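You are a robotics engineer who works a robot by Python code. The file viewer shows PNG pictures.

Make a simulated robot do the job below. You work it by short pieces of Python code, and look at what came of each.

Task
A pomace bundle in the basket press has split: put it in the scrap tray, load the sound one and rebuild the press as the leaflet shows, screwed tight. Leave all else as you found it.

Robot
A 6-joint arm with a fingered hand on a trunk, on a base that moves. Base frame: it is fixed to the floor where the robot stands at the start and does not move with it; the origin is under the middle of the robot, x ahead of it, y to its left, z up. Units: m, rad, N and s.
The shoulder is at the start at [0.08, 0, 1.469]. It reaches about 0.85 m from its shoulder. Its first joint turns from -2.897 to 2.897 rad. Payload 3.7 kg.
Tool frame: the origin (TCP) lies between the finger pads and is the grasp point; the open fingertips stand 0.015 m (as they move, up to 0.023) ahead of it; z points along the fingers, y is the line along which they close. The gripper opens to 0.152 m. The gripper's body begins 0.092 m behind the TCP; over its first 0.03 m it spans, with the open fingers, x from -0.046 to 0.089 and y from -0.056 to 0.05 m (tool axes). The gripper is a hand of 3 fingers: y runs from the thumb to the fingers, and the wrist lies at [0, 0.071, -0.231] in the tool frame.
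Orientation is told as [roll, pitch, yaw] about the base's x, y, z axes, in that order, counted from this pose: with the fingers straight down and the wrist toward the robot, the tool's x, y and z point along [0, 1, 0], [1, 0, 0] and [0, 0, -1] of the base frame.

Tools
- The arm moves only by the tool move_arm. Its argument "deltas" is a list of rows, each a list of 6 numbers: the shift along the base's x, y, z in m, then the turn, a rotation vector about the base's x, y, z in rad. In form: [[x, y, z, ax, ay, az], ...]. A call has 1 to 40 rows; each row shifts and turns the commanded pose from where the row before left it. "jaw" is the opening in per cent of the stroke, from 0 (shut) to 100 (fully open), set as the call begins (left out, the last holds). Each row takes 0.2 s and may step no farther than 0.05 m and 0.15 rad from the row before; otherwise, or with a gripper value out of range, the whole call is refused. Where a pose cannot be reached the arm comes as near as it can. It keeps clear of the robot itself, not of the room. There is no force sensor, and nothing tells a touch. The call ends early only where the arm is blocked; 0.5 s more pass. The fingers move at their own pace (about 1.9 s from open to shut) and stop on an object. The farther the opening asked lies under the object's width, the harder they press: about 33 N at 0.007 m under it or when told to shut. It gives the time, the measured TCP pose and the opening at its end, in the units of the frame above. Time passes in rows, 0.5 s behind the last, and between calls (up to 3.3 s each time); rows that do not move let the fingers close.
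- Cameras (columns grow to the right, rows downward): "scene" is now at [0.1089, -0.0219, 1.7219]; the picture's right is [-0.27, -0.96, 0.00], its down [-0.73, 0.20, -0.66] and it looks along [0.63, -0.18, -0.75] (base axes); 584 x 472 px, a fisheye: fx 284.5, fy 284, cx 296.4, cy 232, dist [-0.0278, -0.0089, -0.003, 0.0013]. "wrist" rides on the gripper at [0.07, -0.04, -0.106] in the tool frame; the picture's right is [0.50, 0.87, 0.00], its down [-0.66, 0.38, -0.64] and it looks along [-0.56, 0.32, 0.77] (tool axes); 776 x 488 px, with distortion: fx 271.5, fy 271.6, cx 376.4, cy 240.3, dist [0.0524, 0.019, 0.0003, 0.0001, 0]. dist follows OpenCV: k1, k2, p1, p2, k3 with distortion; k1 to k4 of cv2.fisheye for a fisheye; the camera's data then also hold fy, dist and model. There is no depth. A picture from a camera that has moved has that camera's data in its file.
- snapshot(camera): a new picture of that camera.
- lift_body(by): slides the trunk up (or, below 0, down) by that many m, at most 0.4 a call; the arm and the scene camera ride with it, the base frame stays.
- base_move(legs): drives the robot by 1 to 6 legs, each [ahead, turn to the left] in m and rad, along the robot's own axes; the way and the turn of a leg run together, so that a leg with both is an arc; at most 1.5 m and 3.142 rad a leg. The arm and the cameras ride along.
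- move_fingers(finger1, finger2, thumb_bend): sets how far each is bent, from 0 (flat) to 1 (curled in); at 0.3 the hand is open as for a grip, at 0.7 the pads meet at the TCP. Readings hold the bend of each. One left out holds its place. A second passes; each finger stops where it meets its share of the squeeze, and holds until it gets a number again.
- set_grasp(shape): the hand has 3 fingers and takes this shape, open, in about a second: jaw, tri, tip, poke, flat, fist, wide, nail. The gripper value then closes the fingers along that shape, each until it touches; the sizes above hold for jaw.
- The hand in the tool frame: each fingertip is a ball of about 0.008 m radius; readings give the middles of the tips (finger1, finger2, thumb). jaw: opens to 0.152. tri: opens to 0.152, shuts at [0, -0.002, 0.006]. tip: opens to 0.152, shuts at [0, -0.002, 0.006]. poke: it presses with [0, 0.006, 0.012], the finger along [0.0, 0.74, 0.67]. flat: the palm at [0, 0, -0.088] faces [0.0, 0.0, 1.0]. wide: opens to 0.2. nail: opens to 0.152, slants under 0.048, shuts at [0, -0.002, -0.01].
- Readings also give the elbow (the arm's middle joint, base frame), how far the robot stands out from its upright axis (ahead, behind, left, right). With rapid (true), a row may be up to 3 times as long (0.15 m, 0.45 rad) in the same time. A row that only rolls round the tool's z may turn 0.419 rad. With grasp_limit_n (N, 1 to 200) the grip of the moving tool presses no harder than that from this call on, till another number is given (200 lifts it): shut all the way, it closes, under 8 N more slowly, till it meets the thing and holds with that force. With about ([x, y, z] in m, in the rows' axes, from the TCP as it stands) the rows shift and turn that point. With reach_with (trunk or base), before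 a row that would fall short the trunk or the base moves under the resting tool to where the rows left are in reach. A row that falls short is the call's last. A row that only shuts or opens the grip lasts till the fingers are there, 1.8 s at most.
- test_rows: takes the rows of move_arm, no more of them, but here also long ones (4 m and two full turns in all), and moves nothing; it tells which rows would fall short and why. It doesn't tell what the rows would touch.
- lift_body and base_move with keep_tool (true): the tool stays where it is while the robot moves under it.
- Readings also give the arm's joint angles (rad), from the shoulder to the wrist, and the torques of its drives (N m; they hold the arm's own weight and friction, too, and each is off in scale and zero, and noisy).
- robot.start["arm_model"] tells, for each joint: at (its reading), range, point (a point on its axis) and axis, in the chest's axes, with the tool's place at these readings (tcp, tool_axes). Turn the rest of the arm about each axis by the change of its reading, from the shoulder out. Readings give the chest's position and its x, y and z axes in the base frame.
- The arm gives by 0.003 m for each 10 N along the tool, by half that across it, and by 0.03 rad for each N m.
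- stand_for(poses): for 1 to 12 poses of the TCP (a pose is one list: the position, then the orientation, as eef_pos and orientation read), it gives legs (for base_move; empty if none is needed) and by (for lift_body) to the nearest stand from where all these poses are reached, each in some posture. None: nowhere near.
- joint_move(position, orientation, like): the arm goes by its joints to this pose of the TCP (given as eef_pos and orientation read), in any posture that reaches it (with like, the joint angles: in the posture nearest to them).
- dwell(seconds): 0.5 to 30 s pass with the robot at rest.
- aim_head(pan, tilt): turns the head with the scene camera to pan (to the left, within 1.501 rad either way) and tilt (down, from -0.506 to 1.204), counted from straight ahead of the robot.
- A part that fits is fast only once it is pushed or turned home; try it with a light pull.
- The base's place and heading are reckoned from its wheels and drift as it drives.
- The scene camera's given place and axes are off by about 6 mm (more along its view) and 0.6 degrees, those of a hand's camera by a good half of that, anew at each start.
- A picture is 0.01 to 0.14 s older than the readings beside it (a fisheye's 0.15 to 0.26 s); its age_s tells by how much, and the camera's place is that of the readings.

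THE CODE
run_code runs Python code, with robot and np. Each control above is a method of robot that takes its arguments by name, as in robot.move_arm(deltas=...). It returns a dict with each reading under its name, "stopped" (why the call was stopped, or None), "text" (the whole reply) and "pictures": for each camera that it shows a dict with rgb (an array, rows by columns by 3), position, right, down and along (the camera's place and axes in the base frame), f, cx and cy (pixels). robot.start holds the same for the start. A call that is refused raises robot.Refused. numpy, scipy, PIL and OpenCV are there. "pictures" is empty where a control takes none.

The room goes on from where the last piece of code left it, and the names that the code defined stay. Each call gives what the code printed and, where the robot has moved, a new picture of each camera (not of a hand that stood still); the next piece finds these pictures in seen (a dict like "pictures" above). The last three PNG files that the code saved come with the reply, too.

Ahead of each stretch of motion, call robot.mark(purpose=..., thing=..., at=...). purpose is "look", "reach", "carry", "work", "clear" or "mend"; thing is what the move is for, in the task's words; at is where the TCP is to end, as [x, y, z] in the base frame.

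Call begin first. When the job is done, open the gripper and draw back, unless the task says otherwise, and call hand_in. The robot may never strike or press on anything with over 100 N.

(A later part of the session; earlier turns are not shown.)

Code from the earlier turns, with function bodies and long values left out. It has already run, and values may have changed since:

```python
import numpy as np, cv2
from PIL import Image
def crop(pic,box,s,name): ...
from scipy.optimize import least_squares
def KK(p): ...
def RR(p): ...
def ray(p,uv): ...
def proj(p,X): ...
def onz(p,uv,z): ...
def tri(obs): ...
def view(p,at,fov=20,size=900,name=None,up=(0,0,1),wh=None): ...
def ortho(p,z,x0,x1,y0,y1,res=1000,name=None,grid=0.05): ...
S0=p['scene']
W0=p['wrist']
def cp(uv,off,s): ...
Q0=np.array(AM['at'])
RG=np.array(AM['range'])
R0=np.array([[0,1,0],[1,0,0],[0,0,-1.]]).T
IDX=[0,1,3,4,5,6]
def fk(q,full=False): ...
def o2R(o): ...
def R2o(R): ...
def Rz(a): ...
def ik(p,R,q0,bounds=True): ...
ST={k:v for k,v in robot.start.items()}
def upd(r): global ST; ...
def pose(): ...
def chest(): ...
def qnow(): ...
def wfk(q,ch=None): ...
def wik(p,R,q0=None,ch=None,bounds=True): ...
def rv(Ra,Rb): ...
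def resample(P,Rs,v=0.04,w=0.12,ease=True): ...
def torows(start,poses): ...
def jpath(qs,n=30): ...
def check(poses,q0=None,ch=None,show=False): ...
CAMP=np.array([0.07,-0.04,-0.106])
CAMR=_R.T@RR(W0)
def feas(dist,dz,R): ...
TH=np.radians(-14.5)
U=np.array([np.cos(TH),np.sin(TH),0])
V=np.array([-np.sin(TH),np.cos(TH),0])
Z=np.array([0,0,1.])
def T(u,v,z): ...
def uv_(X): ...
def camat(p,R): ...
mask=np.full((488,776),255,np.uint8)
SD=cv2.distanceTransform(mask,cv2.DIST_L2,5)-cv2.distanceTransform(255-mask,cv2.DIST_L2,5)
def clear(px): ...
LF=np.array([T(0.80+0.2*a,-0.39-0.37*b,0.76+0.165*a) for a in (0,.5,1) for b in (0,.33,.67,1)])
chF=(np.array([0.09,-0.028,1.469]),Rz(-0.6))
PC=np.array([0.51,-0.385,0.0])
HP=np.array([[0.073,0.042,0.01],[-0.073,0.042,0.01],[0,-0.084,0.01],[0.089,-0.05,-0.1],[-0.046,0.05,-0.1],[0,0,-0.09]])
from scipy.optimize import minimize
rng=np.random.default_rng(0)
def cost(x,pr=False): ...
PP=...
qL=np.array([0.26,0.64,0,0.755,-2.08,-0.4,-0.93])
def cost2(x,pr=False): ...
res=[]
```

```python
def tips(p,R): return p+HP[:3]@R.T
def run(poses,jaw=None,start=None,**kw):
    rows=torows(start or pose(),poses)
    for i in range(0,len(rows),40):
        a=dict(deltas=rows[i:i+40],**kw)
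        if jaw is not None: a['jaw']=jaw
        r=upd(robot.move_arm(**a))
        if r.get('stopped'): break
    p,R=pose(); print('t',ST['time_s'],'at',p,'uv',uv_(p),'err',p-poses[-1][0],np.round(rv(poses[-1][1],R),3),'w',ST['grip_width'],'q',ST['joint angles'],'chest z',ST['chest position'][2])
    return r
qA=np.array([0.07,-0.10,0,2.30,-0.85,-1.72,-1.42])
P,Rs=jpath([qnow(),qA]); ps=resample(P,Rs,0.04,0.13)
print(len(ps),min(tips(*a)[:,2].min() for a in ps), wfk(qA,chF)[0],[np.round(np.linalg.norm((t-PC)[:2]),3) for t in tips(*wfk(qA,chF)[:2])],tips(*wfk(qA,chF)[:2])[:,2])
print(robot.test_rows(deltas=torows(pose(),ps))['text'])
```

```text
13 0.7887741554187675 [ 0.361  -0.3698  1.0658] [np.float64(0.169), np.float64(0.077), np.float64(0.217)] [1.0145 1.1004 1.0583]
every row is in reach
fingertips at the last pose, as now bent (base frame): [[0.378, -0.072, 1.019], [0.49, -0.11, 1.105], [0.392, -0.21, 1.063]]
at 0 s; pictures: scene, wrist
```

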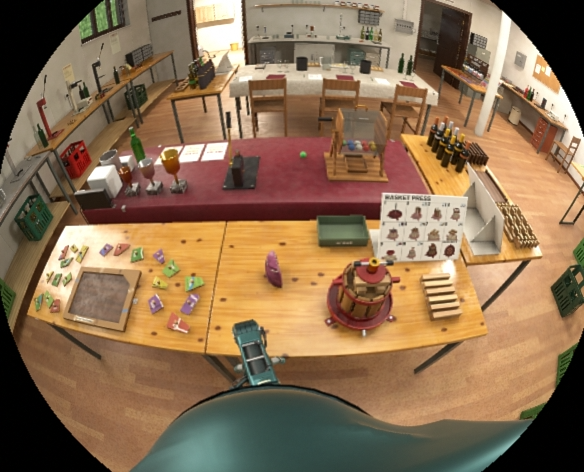

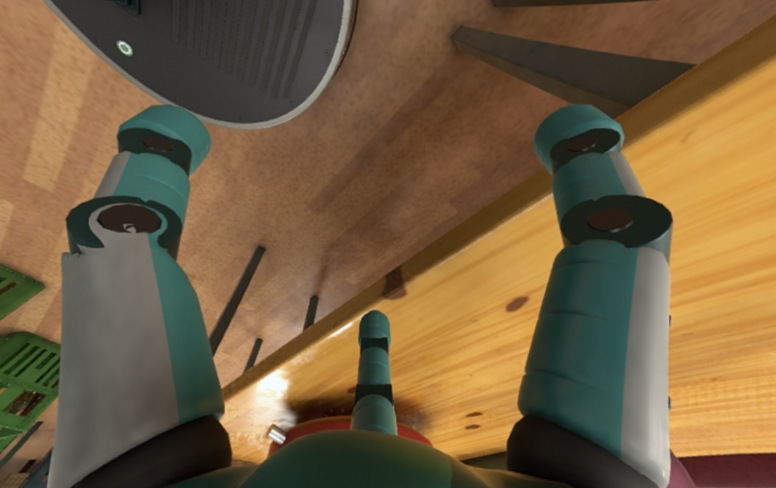

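```python
robot.mark(purpose='look',thing='basket press and leaflet',at=[0.361,-0.37,1.066])
run(ps)
r=upd(robot.base_move(legs=[[0.095,-0.6]]));print(r['text'])
S1=r['pictures'].get('scene');W1=r['pictures'].get('wrist')
```

```text
t 3.1 at [ 0.4185 -0.1315  1.0648] uv [ 0.4381 -0.0225  1.0648] err [ 0.0025 -0.0018 -0.0008] [ 0.007  0.004 -0.002] w 0.1516 q [0.079, -0.093, 0.0, 2.297, -0.845, -1.723, -1.428] chest z 1.4688
time_s: 5.3
eef_pos: [0.3562, -0.3699, 1.066]
orientation: [-0.625, 0.004, 0.628]
grip_width: 0.1516
shape: jaw
bend: [0.3, 0.3, 0.3]
fingertips: [[0.0737, 0.0423, 0.0064], [-0.0735, 0.0416, 0.0058], [0.0002, -0.083, 0.006]]
joint angles: [0.077, -0.093, 0.0, 2.295, -0.845, -1.723, -1.422]
joint torques: [-0.51, 4.62, 0.56, 3.24, -0.87, 0.58, 0.15]
elbow: [0.1548, -0.0726, 1.1244]
trunk travel left (down, up): [-0.829, 0.011]
robot x, y, heading: [0.0846, -0.0297, -0.601]
stands out: [0.503, 0.268, 0.304, 0.304]
chest position: [0.0859, -0.0256, 1.4691]
chest axes: [[0.8249, -0.5652, 0.0008], [0.5652, 0.8249, -0.0003], [-0.0005, 0.0007, 1.0]]
head pan, tilt: [-0.271, 0.853]
at 5 s; pictures: scene, wrist
```

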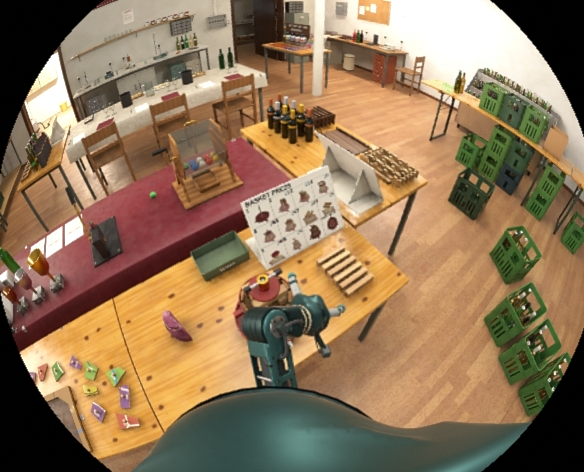

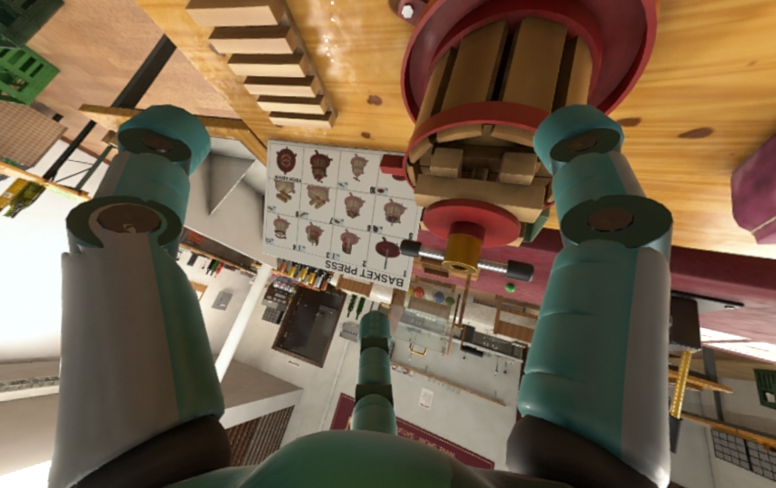

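```python
S1=seen['scene'];W1=seen['wrist']
v1=view(W1,(0.51,-0.385,0.92),55,1100,'a.png')
v2=view(W1,LF.mean(0),40,1100,'b.png',wh=(1200,900))
v3=view(W1,(0.42,-0.73,0.77),35,900,'c.png')
```

```text
at 5 s; pictures: a.png, b.png, c.png
```

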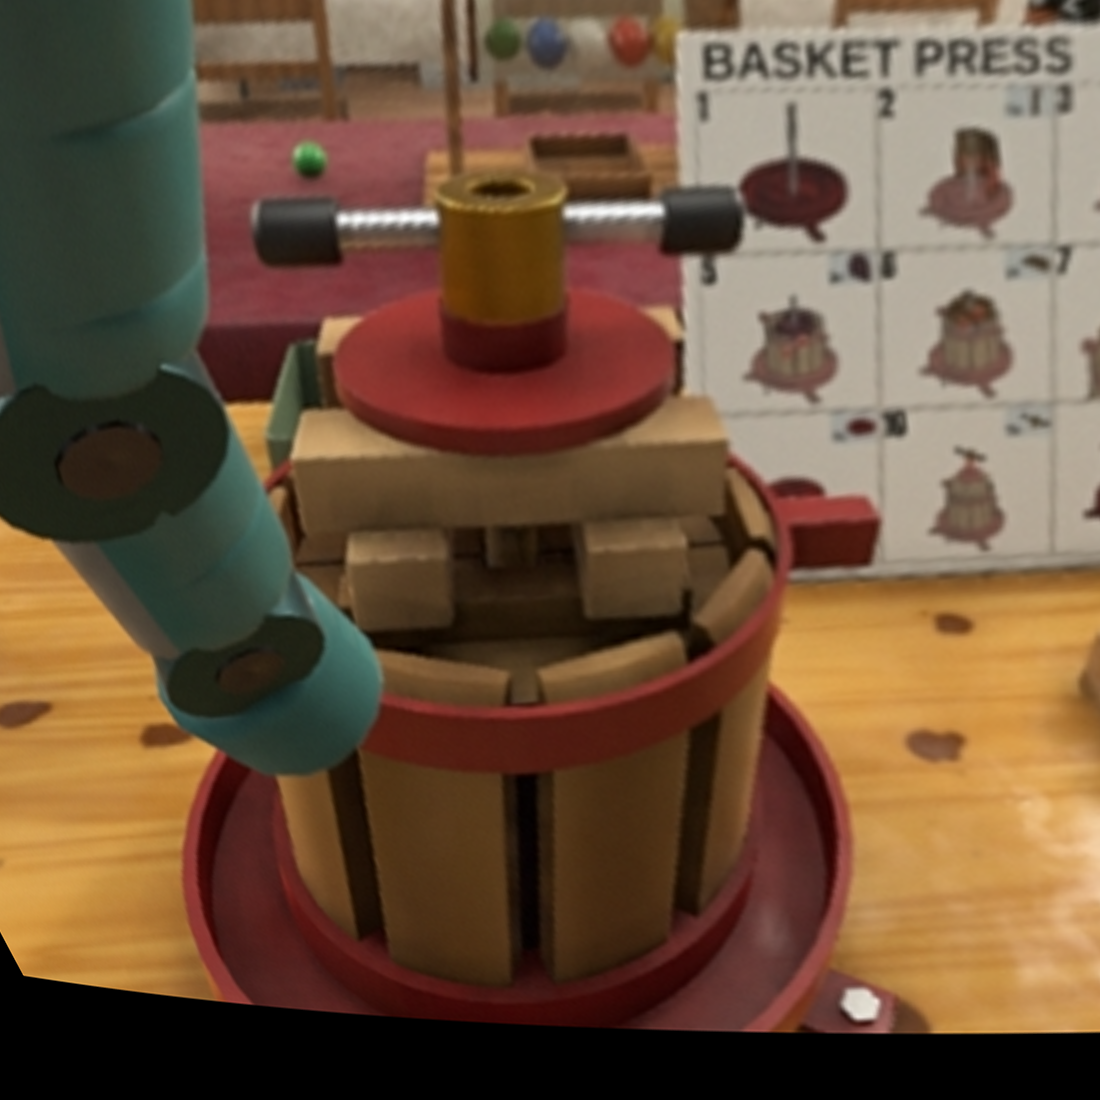

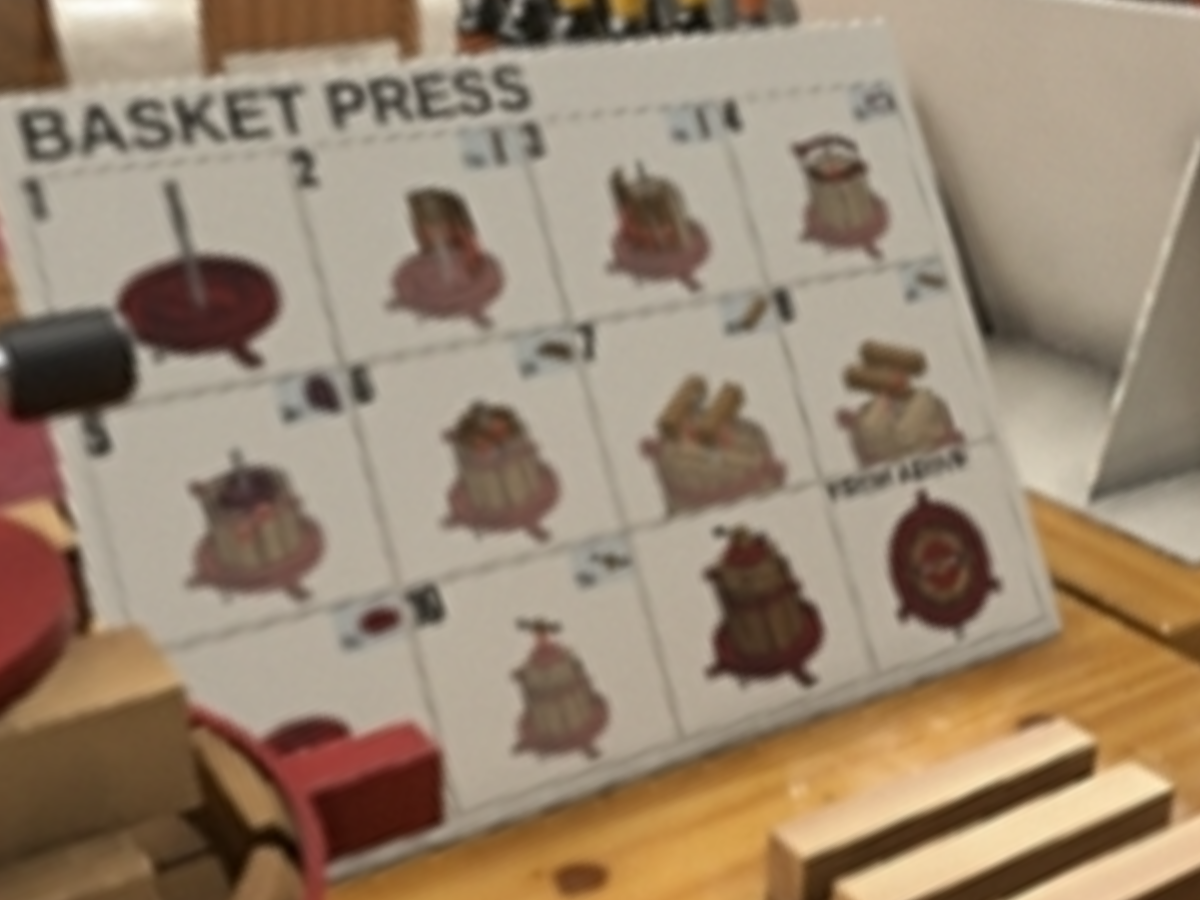

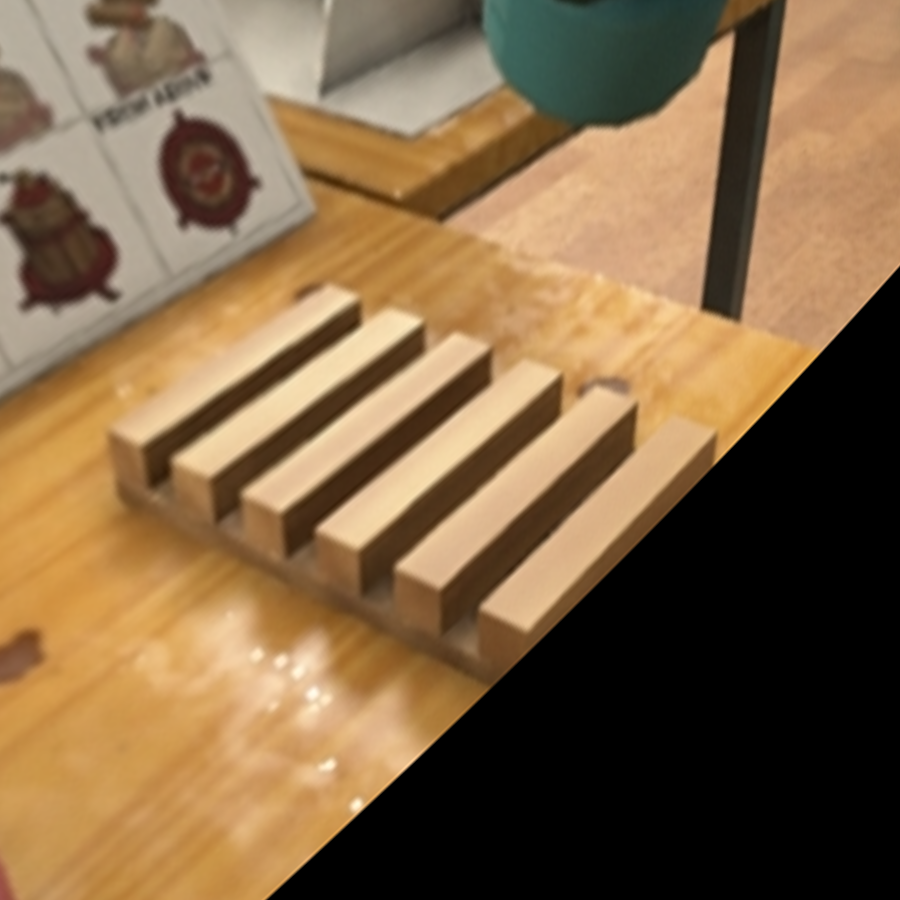

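```python
s1=view(S1,(0.51,-0.385,0.98),14,800,'a.png')
s0=view(S0,(0.51,-0.385,0.93),20,1000,'b.png')
```

```text
at 5 s; pictures: a.png, b.png
```

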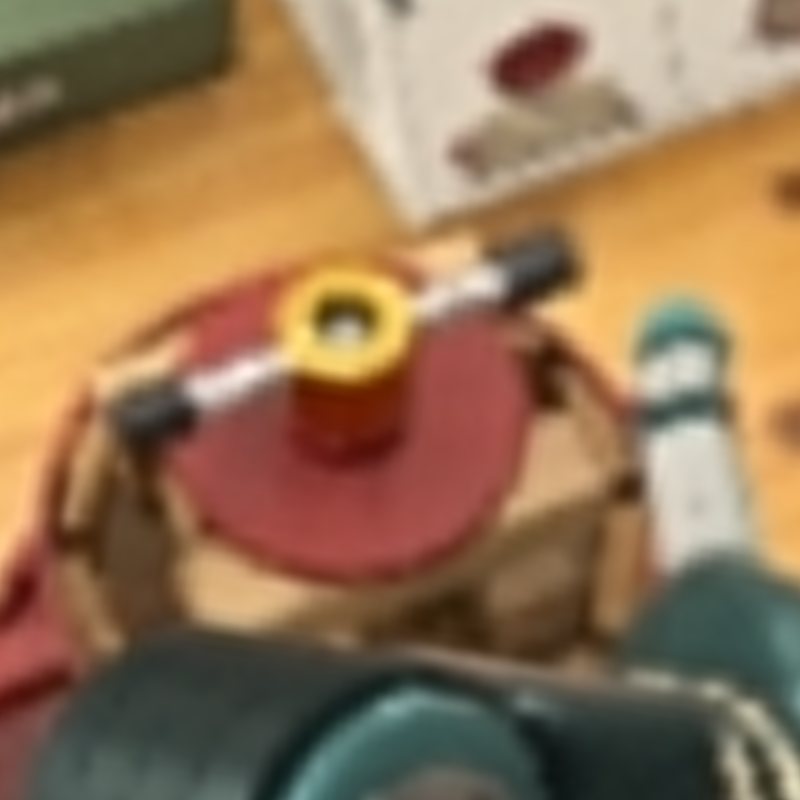

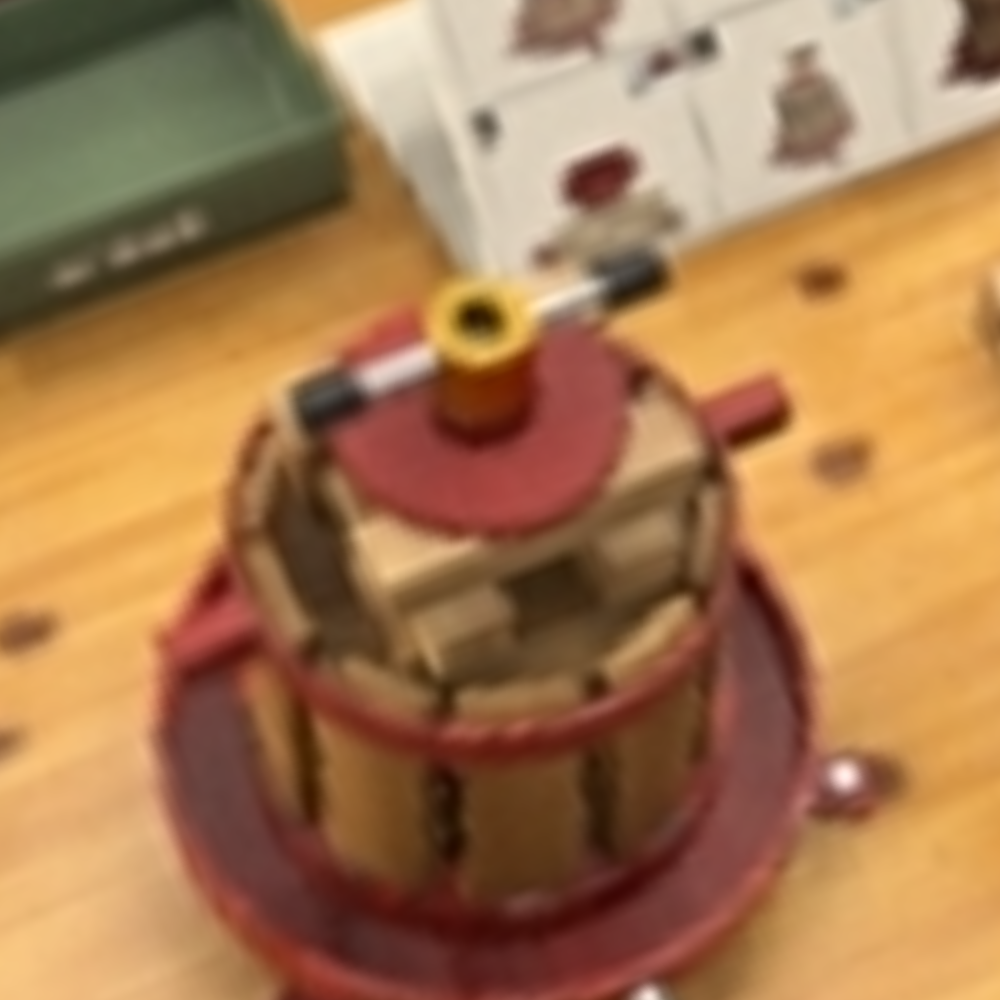

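```python
for nm,a,b,c in [('nut',(501,188),(346,322),(479,320)),('Lknob',(297,231),(152,412),(328,398)),('Rknob',(703,219),(538,268),(632,279)),('bolt',(860,1003),None,(845,777))]:
    o=[(v1,a)]+([(s1,b)] if b else [])
    if b: X,e=tri(o); print(nm,'W1+S1',X,uv_(X),e)
    X,e=tri([(v1,a),(s0,c)]); print(nm,'W1+S0',X,uv_(X),e)
chF=chest()
LF=np.array([T(0.80+0.2*a,-0.39-0.37*b,0.76+0.165*a) for a in (0,.5,1) for b in (0,.33,.67,1)])
print(proj(v2,LF[[0,3,8,11]]))
```

```text
nut W1+S1 [ 0.512  -0.3711  1.0315] [ 0.5887 -0.2311  1.0315] [array([-6.4,  2. ]), array([ 5.7, -3.4])]
nut W1+S0 [ 0.5117 -0.3752  1.0329] [ 0.5894 -0.2351  1.0329] [array([ 9.4, -4.5]), array([-6.6,  5.4])]
Lknob W1+S1 [ 0.5274 -0.3211  1.021 ] [ 0.5909 -0.1788  1.021 ] [array([-7.2,  3.1]), array([ 5.9, -5.3])]
Lknob W1+S0 [ 0.525  -0.3253  1.0236] [ 0.5897 -0.1835  1.0236] [array([ 9.6, -6.1]), array([-5.9,  7.3])]
Rknob W1+S1 [ 0.4982 -0.4217  1.0232] [ 0.5879 -0.2836  1.0232] [array([-2.6,  0.5]), array([ 2.4, -0.9])]
Rknob W1+S0 [ 0.4973 -0.4255  1.0242] [ 0.588  -0.2875  1.0242] [array([12.7, -4.2]), array([-9.4,  5.1])]
bolt W1+S0 [ 0.3885 -0.4387  0.8323] [ 0.486  -0.3274  0.8323] [array([ 6.2, -2.4]), array([-4.1,  3.3])]
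[[ 301.547   851.0853]
 [1051.4978  606.983 ]
 [  96.4079  274.9042]
 [ 803.0855  177.0772]]
at 5 s; pictures: none, as the robot has not moved
```

```python
TL,e=tri([(S0,cp((118,78),(370,185),10)),(v1,(678,32))]);print(uv_(TL),e)
TR,e=tri([(S0,cp((978,122),(370,185),10)),(v2,(885,20))]);print(uv_(TR),e)
BR,e=tri([(S0,cp((880,748),(370,185),10)),(v2,(1060,630))]);print(uv_(BR),e)
```

```text
[ 0.9319 -0.3409  1.0129] [array([-0.6,  0.1]), array([ 4.7, -1.6])]
[ 0.927  -0.7562  1.0138] [array([-1.4, -0.7]), array([15.9, -1.2])]
[ 0.7739 -0.752   0.7608] [array([-1.5, -1.1]), array([21.4,  2.2])]
at 5 s; pictures: none, as the robot has not moved
```

```python
PC=np.array([0.512,-0.372,0])
LF=np.array([T(0.785+0.125*a,-0.36-0.375*b,0.775+0.205*a) for a in (0,.5,1) for b in (0,.33,.67,1)])
LN=-0.857*U+0.515*Z
qc=qnow()
def cost(x,pr=False):
    q=np.zeros(7);q[IDX]=x
    p,R,pts=wfk(q,chF);c=camat(p,R)
    px=proj(c,LF);cl=clear(px)
    ar=cv2.contourArea(px[[0,3,11,8]].astype(np.float32))
    pen=np.sum(np.maximum(0,2-cl))*2+1e4*np.sum(np.maximum(0,0.06-np.minimum(q-RG[:,0],RG[:,1]-q)[IDX]))
    hp=np.vstack([p+HP@R.T,pts[4]-0.05*Z,(pts[2]+pts[4])/2-0.05*Z,(p-0.1*R[:,2]+pts[4])/2-0.05*Z])
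    pen+=5e3*np.sum(np.maximum(0,np.minimum(1.08-hp[:,2],0.19-np.linalg.norm((hp-PC)[:,:2],axis=1))))+5e3*np.sum(np.maximum(0,0.88-hp[:,2]))
    pen+=5e3*np.sum(np.maximum(0,0.07-(hp-LF.mean(0))@LN))
    d=np.linalg.norm(c['position']-LF.mean(0)); 
    if pr: print(q,p,np.degrees(R2o(R)),'cam',uv_(c['position']),'d',d,'size',np.sqrt(ar),'pen',pen)
    return 1000*d/ max(0.2,((c['position']-LF.mean(0))/d@LN))**0.5+pen+10*np.linalg.norm(q-qc)
for dz in (0,-0.15):
    chF=(chest()[0]+dz*Z,chest()[1]);res=[]
    for i in range(25):
        x0=np.array([rng.uniform(0.2,.7),rng.uniform(.2,1),rng.uniform(.5,1.9),rng.uniform(-2.5,0),rng.uniform(-1.8,0),rng.uniform(-2.8,0)])
        s=minimize(cost,x0,method='Nelder-Mead',options=dict(maxfev=600));res.append((s.fun,s.x))
    res.sort(key=lambda a:a[0])
    for f,x in res[:4]: print(dz,round(f));cost(x,True)
```

```text
0 390
[ 0.4058  0.7725  0.      0.5963 -1.1209 -0.471  -1.2596] [ 0.5004 -0.6751  1.0097] [-35.3892  19.6898  67.6645] cam [ 0.5331 -0.5342  1.0664] d 0.3670451058778988 size 235.2740937711584 pen 0.0
0 393
[ 0.5159  0.8305  0.      0.5231 -0.2362 -0.6894 -1.4209] [ 0.4988 -0.6449  0.991 ] [-42.6214 -22.9468  48.1987] cam [ 0.5125 -0.4862  1.0035] d 0.3631511777524159 size 260.9701832740297 pen 0.0
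0 395
[ 0.2886  0.7672  0.      0.7124 -1.0357 -0.7898 -1.3376] [ 0.5196 -0.6446  1.0234] [-30.601   18.305   61.1038] cam [ 0.5487 -0.4854  1.0888] d 0.37118788762235677 size 230.51699592216184 pen 0.0
0 397
[ 0.4293  0.7701  0.      0.6641 -0.7574 -0.2839 -2.091 ] [ 0.4988 -0.6763  1.019 ] [-15.1709  29.2102  96.9335] cam [ 0.5613 -0.559   1.1118] d 0.37008997735215804 size 247.03986549719707 pen 0.0
-0.15 332
[ 0.3683  0.9241  0.      0.7436 -0.5037 -1.036  -1.3248] [ 0.5479 -0.6595  0.9453] [-39.8714 -11.0458  45.4336] cam [ 0.5671 -0.4803  0.9734] d 0.3038974029918426 size 290.3084250319914 pen 0.0
-0.15 336
[ 0.3735  0.9137  0.      0.7565 -0.3904 -1.1128 -1.2442] [ 0.5552 -0.6441  0.9379] [-39.1612 -20.4425  40.2526] cam [ 0.5706 -0.4561  0.9595] d 0.3029496480951938 size 293.05026458182095 pen 0.0
-0.15 361
[ 0.4951  0.7016  0.      0.9184  0.1197 -0.0227 -2.9416] [ 0.5147 -0.7104  0.9763] [-28.0699  48.1276  96.2283] cam [ 0.5653 -0.5812  1.0465] d 0.3306903533450606 size 261.46328940165904 pen 0.0
-0.15 367
[ 0.2906  1.1024  0.      0.4304 -1.1446 -0.5524 -1.6663] [ 0.5715 -0.7086  1.0087] [-17.0873  33.9578  85.9286] cam [ 0.6321 -0.549   1.098 ] d 0.3082462583550839 size 274.6027265086311 pen 28.0
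at 5 s; pictures: none, as the robot has not moved
```

```python
chF=chest()
BODY=np.array([[0.073,0.042,0.006],[-0.073,0.042,0.006],[0,-0.084,0.006],[0.06,0.04,-0.05],[-0.06,0.04,-0.05],[0,-0.08,-0.05],[0.089,-0.056,-0.1],[0.089,0.05,-0.1],[-0.046,0.05,-0.1],[-0.046,-0.056,-0.1],[0,0,-0.09],[0.09,-0.05,-0.13]])
def pressdist(X):
    r=np.linalg.norm((X-PC)[:,:2],axis=1);z=X[:,2]
    d1=np.hypot(np.maximum(r-0.065,0),np.maximum(z-1.035,0));d2=np.hypot(np.maximum(r-0.115,0),np.maximum(z-0.95,0))
    return np.minimum(d1,d2)
def clearance(ps):
    q=qnow();o=[]
    for p,R in ps:
        q,e=wik(p,R,q);pts=wfk(q)[2]
        arm=np.array([pts[2]+(pts[4]-pts[2])*t for t in np.linspace(0,1,6)]+[pts[4]+(p-0.12*R[:,2]-pts[4])*t for t in (0.5,1)])
        o.append((pressdist(p+BODY@R.T).min(),pressdist(arm).min()-0.055,e))
    o=np.array(o);return 'hand %.3f arm %.3f ikerr %.4f'%(o[:,0].min(),o[:,1].min(),o[:,2].max())
qL=np.array([0.5159,0.8305,0,0.5231,-0.2362,-0.6894,-1.4209])
qm=0.5*(qnow()+qL);qm[0]=0.5
def smooth(qs,n=60):
    from scipy.interpolate import make_interp_spline
    qs=np.array(qs);t=np.r_[0,np.cumsum(np.linalg.norm(np.diff(qs,axis=0),axis=1))];sp=make_interp_spline(t/t[-1],qs,k=min(3,len(qs)-1))
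    return list(sp(np.linspace(0,1,n)))
P,Rs=jpath(smooth([qnow(),qm,qL]),2)
off=pose()[0]-P[0];P=[a+off*(1-i/(len(P)-1)) for i,a in enumerate(P)]
ps=resample(P,Rs,0.04,0.13);print(len(ps),clearance(ps),off)
print(robot.test_rows(deltas=torows(pose(),ps))['text'])
```

```text
11 hand 0.040 arm 0.099 ikerr 0.0000 [-0.0009 -0.0002 -0.0001]
every row is in reach
fingertips at the last pose, as now bent (base frame): [[0.502, -0.568, 0.957], [0.557, -0.669, 1.048], [0.452, -0.705, 0.953]]
at 5 s; pictures: scene, wrist
```

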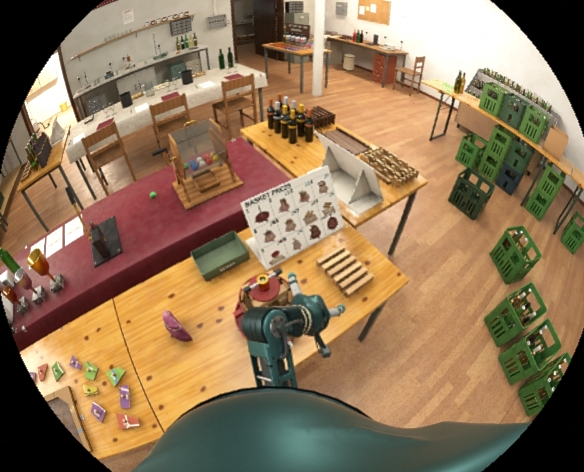

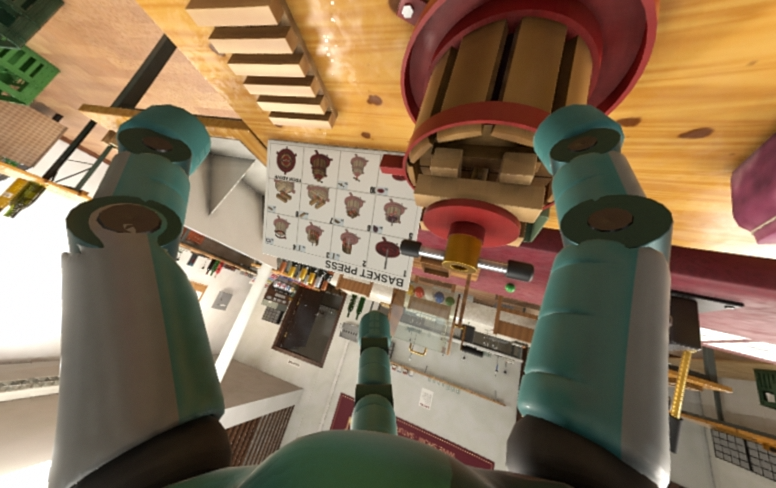

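```python
qm=0.58*qnow()+0.42*qL;qm[0]=0.55
P,Rs=jpath(smooth([qnow(),qm,qL]),2)
ps=resample(P,Rs,0.04,0.13);print(len(ps),clearance(ps),[round(pressdist(p+BODY@R.T).min(),3) for p,R in ps])
robot.mark(purpose='look',thing='leaflet',at=list(map(float,ps[-1][0])))
r=run(ps)
W2=r['pictures']['wrist'];S2=r['pictures']['scene']
def leaf(p,name,res=3200):
    ex=(TR-TL)/np.linalg.norm(TR-TL);ey=(BR-TR)/np.linalg.norm(BR-TR)
    a,b=np.meshgrid(np.arange(-0.02,0.44,1/res),np.arange(-0.02,0.32,1/res))
    X=TL+a[...,None]*ex+b[...,None]*ey
    m=proj(p,X.reshape(-1,3)).reshape(*a.shape,2).astype(np.float32)
    im=cv2.remap(p['rgb'],m[...,0],m[...,1],cv2.INTER_LANCZOS4);Image.fromarray(im).save(name);return im
_=leaf(W2,'a.png')
```

```text
12 hand 0.060 arm 0.117 ikerr 0.0000 [np.float64(0.07), np.float64(0.065), np.float64(0.06), np.float64(0.064), np.float64(0.078), np.float64(0.096), np.float64(0.112), np.float64(0.118), np.float64(0.112), np.float64(0.101), np.float64(0.087), np.float64(0.081)]
t 8.5 at [ 0.4977 -0.6474  0.9901] uv [ 0.6439 -0.5022  0.9901] err [-0.0011 -0.0025 -0.0008] [ 0.001 -0.002  0.001] w 0.1516 q [0.52, 0.838, 0.0, 0.506, -0.232, -0.681, -1.426] chest z 1.4687
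Traceback (most recent call last):
  File "code19", line 7, in <module>
    W2=r['pictures']['wrist'];S2=r['pictures']['scene']
       ~~~~~~~~~~~~~^^^^^^^^^
KeyError: 'wrist'
at 8 s; pictures: scene, wrist
```

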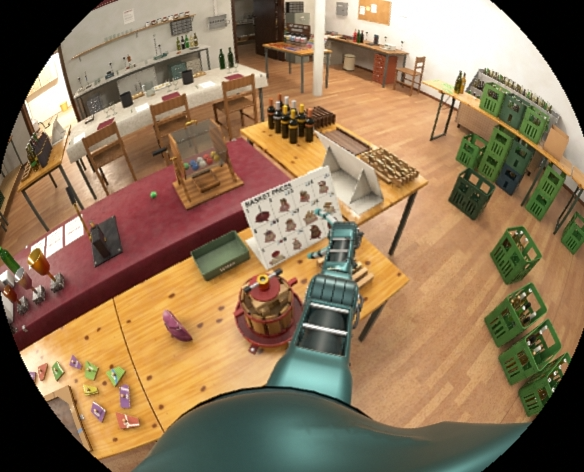

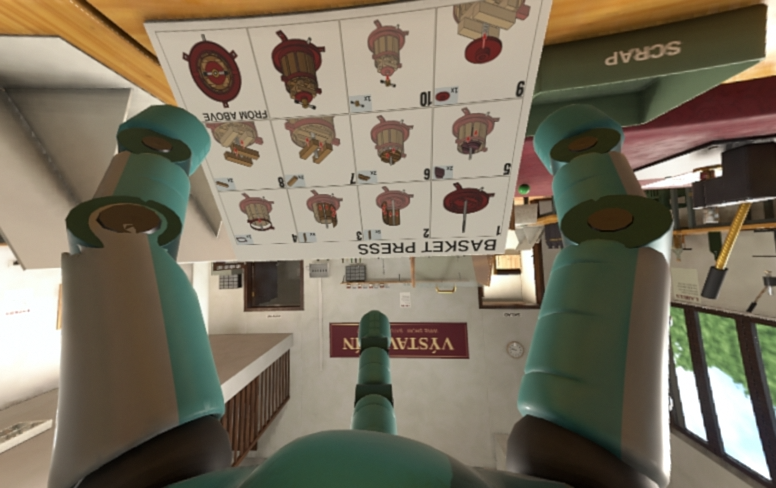

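```python
W2=seen['wrist'];S2=seen['scene']
def leaf(p,name,res=3200):
    ex=(TR-TL)/np.linalg.norm(TR-TL);ey=(BR-TR)/np.linalg.norm(BR-TR)
    a,b=np.meshgrid(np.arange(-0.02,0.44,1/res),np.arange(-0.02,0.32,1/res))
    X=TL+a[...,None]*ex+b[...,None]*ey
    m=proj(p,X.reshape(-1,3)).reshape(*a.shape,2).astype(np.float32)
    im=cv2.remap(p['rgb'],m[...,0],m[...,1],cv2.INTER_LANCZOS4);Image.fromarray(im).save(name);return im
im=leaf(W2,'a.png',3200)
im=leaf(W2,'t.png',6400)
import os;os.remove('t.png')
Image.fromarray(im[850:2100,100:1500]).save('b.png');Image.fromarray(im[850:2100,1400:2800]).save('c.png')
r=robot.snapshot(camera='wrist');print(r.keys(),r['pictures'].keys())
```

```text
dict_keys(['stopped', 'text', 'taken', 'pictures']) dict_keys(['wrist'])
at 8 s; pictures: a.png, b.png, c.png
```

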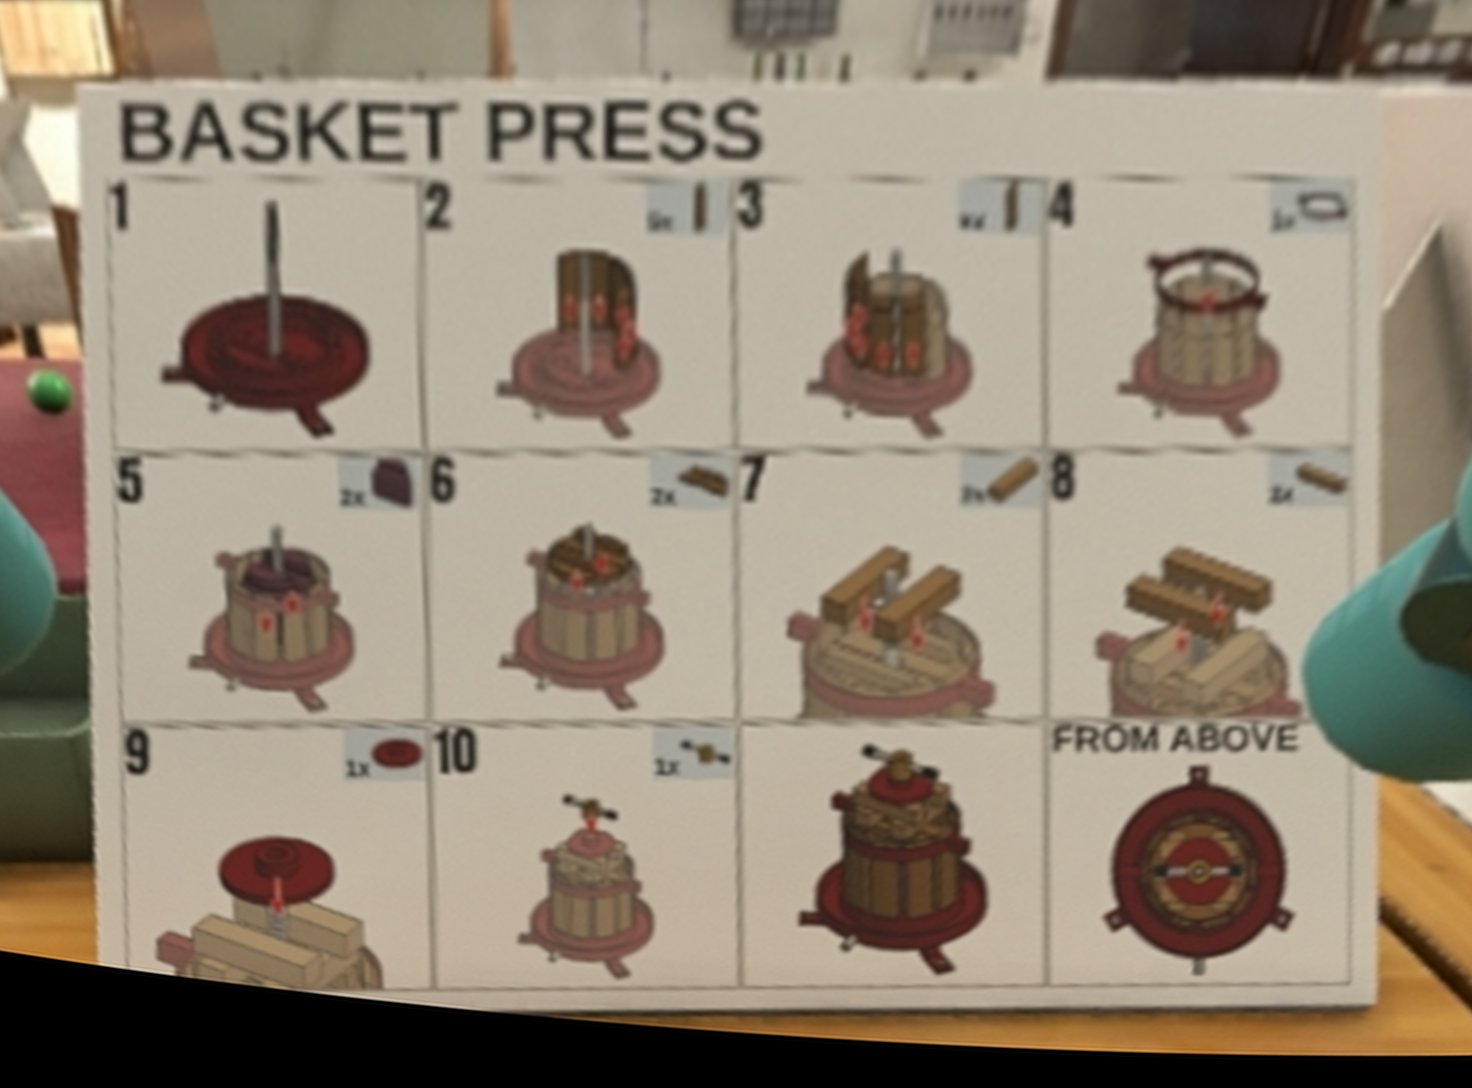

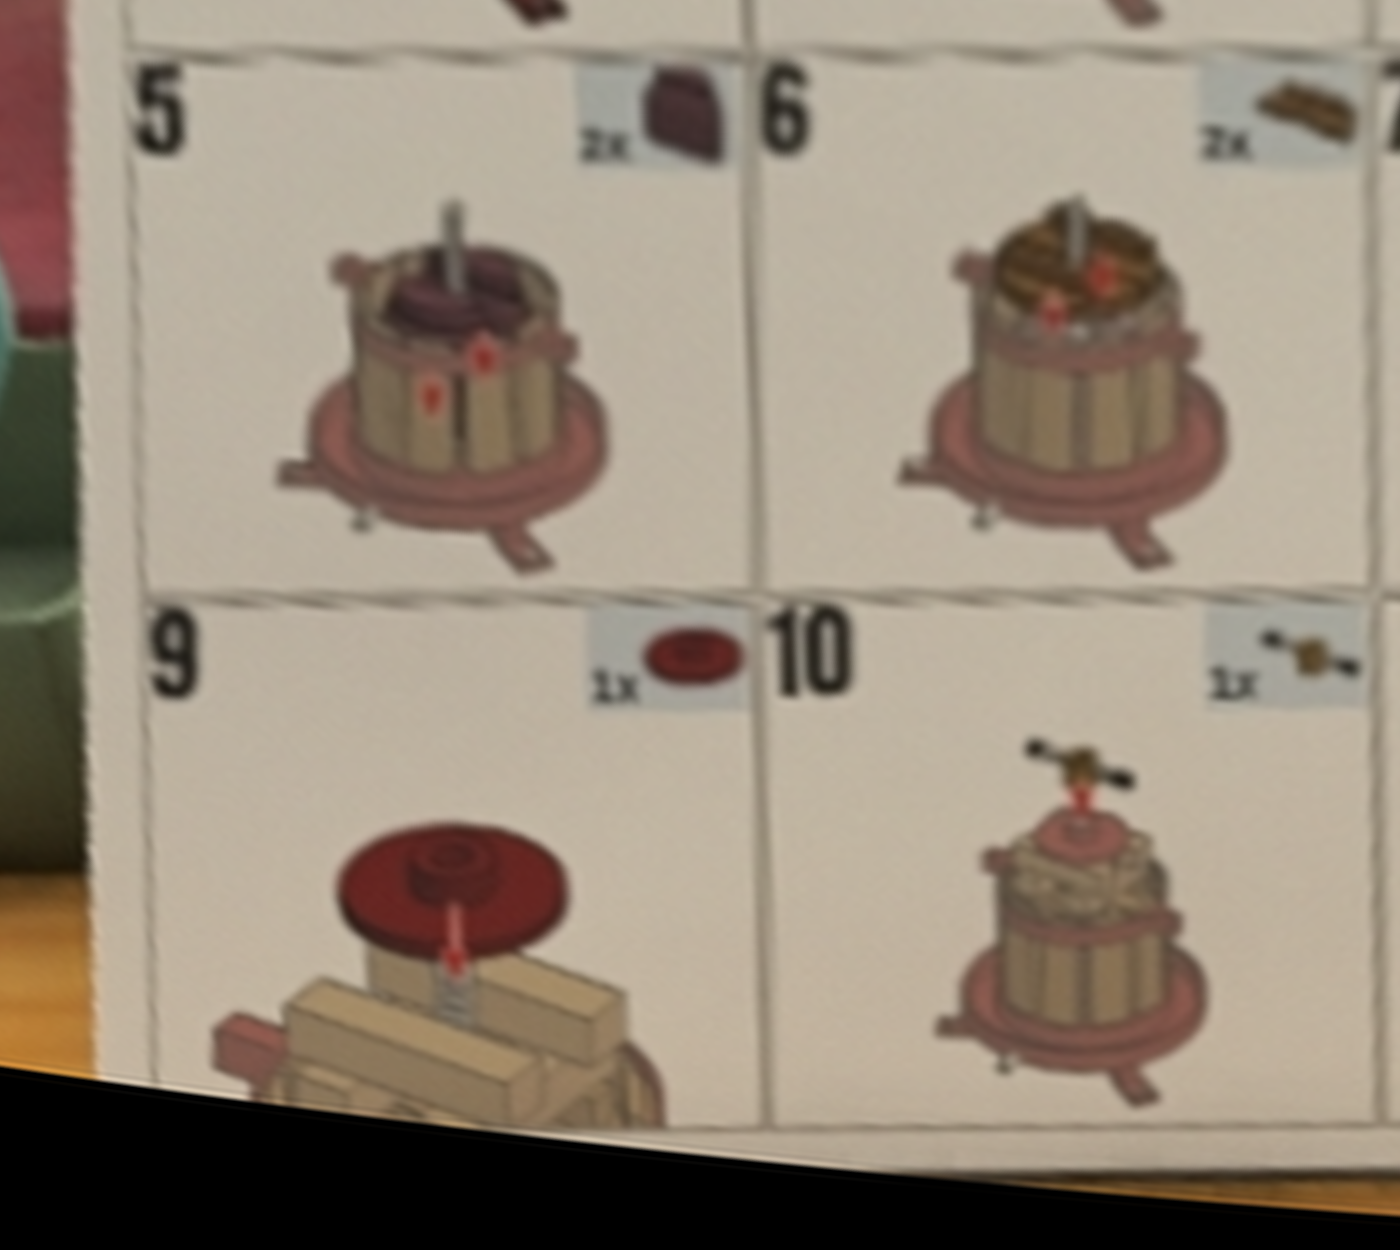

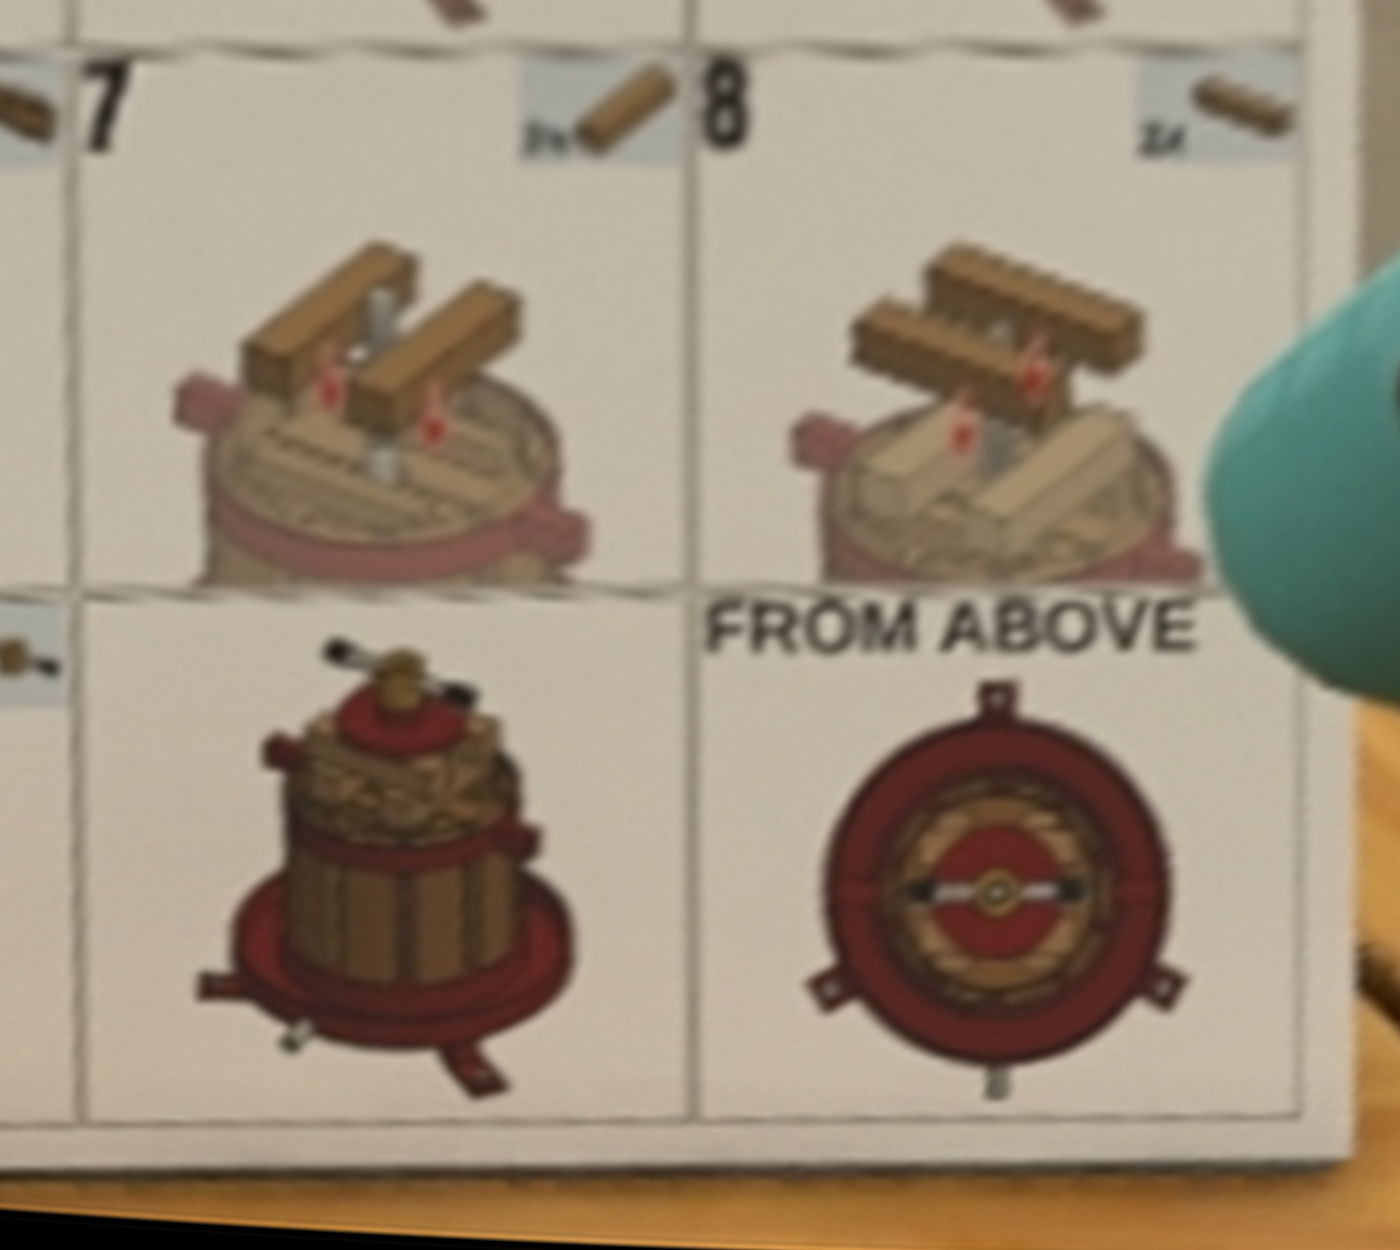

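```python
def circ(c,r,z,n=60):
    a=np.linspace(0,2*np.pi,n+1);return np.c_[c[0]+r*np.cos(a),c[1]+r*np.sin(a),np.full(n+1,z)]
def box(c,ax,L,W,z0,z1):
    ax=np.array(ax,float);ay=np.cross(Z,ax);c=np.array([c[0],c[1],0])
    k=[c+sx*L/2*ax+sy*W/2*ay for sx,sy in((1,1),(1,-1),(-1,-1),(-1,1),(1,1))]
    return [np.array(k)+z0*Z,np.array(k)+z1*Z]+[np.array([x+z0*Z,x+z1*Z]) for x in k[:4]]
def draw(v,lines,name,col=(0,255,255)):
    im=np.ascontiguousarray(v['rgb'].copy())
    for L in lines:
        px=np.atleast_2d(proj(v,L))
        if len(px)==1: cv2.drawMarker(im,tuple(int(round(x)) for x in px[0]),col,0,12,1)
        else: cv2.polylines(im,[np.round(np.clip(px,-3e3,3e3)*8).astype(np.int32)],False,col,1,cv2.LINE_AA,3)
    Image.fromarray(im).save(name)
def fitcirc(v,pts,c):
    def f(x): return np.linalg.norm((onz(v,pts,x[1])-c)[:,:2],axis=1)-x[0]
    s=least_squares(f,[0.05,0.95]);return s.x,np.abs(s.fun).max()
# axis seen in v1 through the nut top
d=ray(v1,(501,188));t=(PC-v1['position'])[:2]@d[:2]/(d[:2]@d[:2]);PCv=v1['position']+t*d;print(PCv)
for nm,pts in dict(nuttop=[(437,190),(566,186),(502,206),(500,171)],nutbot=[(440,308),(567,305),(504,324)],hubbot=[(442,348),(566,345),(505,372)],platetop=[(335,360),(675,350),(508,429),(400,303),(600,297)],platebot=[(338,385),(675,375),(508,455)],hooptop=[(520,708),(400,698),(680,672),(790,540),(735,452),(270,480)],hoopbot=[(520,772),(400,762),(700,722),(785,600)],pan=[(183,870),(851,850),(770,685),(215,752),(820,960),(225,1000)]).items():
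    print(nm,fitcirc(v1,pts,PCv))
```

```text
[ 0.5118 -0.3727  1.032 ]
nuttop (array([0.0155, 1.032 ]), np.float64(0.0008329191860047304))
nutbot (array([0.0507, 0.9794]), np.float64(0.011815324292272743))
hubbot (array([0.0413, 0.9693]), np.float64(0.015163422974873924))
platetop (array([0.0459, 0.9889]), np.float64(0.00032704509475950383))
platebot (array([0.0462, 0.982 ]), np.float64(0.0004169981459168151))
hooptop (array([0.0828, 0.9334]), np.float64(0.002177294436090188))
hoopbot (array([0.0846, 0.9134]), np.float64(0.0003002469658453799))
pan (array([0.2679, 1.1096]), np.float64(1.1102230246251565e-16))
at 8 s; pictures: none, as the robot has not moved
```

```python
PC=np.array([0.5118,-0.3725,0])
def hit_u(v,px,du):
    d=ray(v,px);t=((PC@U+du)-v['position']@U)/(d@U);return uv_(v['position']+t*d-PC)
for nm,px,du in [('nutbot',(504,324),-0.0155),('hubbot',(505,372),-0.0155)]: print(nm,hit_u(v1,px,du))
print('upper top',uv_(onz(v1,[(292,458),(729,441),(305,410),(712,396),(322,319),(675,308)],0.982)-PC))
f=uv_(onz(v1,(510,450),0.982)-PC)[0]
print('upper bottom',hit_u(v1,(303,530),f),hit_u(v1,(724,512),f))
print('lower top',uv_(onz(v1,[(349,567),(448,563),(592,556),(687,551)],0.961)-PC))
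f=uv_(onz(v1,(448,563),0.961)-PC)[0]
print('lower bottom',hit_u(v1,(354,630),f),hit_u(v1,(686,612),f))
b0=view(S0,(0.73,-0.09,0.8),11,600);b1=view(S2,(0.73,-0.09,0.8),11,600);b2=view(W1,(0.73,-0.09,0.8),25,600)
Image.fromarray(np.hstack([b0['rgb'],b1['rgb'],b2['rgb']])).save('a.png')
s2=view(S2,(0.51,-0.375,0.93),20,1000,'b.png')
```

```text
nutbot [-0.0155  0.0004  1.0025]
hubbot [-0.0155  0.0005  0.9892]
upper top [[-0.0438  0.0528  0.982 ]
 [-0.0433 -0.0535  0.982 ]
 [-0.0191  0.0526  0.982 ]
 [-0.019  -0.0541  0.982 ]
 [ 0.0407  0.0543  0.982 ]
 [ 0.0414 -0.0546  0.982 ]]
upper bottom [-0.0438  0.053   0.9612] [-0.0438 -0.0541  0.9614]
lower top [[-0.0603  0.0402  0.961 ]
 [-0.0604  0.0166  0.961 ]
 [-0.0601 -0.0182  0.961 ]
 [-0.0597 -0.0416  0.961 ]]
lower bottom [-0.0604  0.0411  0.9417] [-0.0604 -0.0426  0.9425]
at 8 s; pictures: a.png, b.png
```

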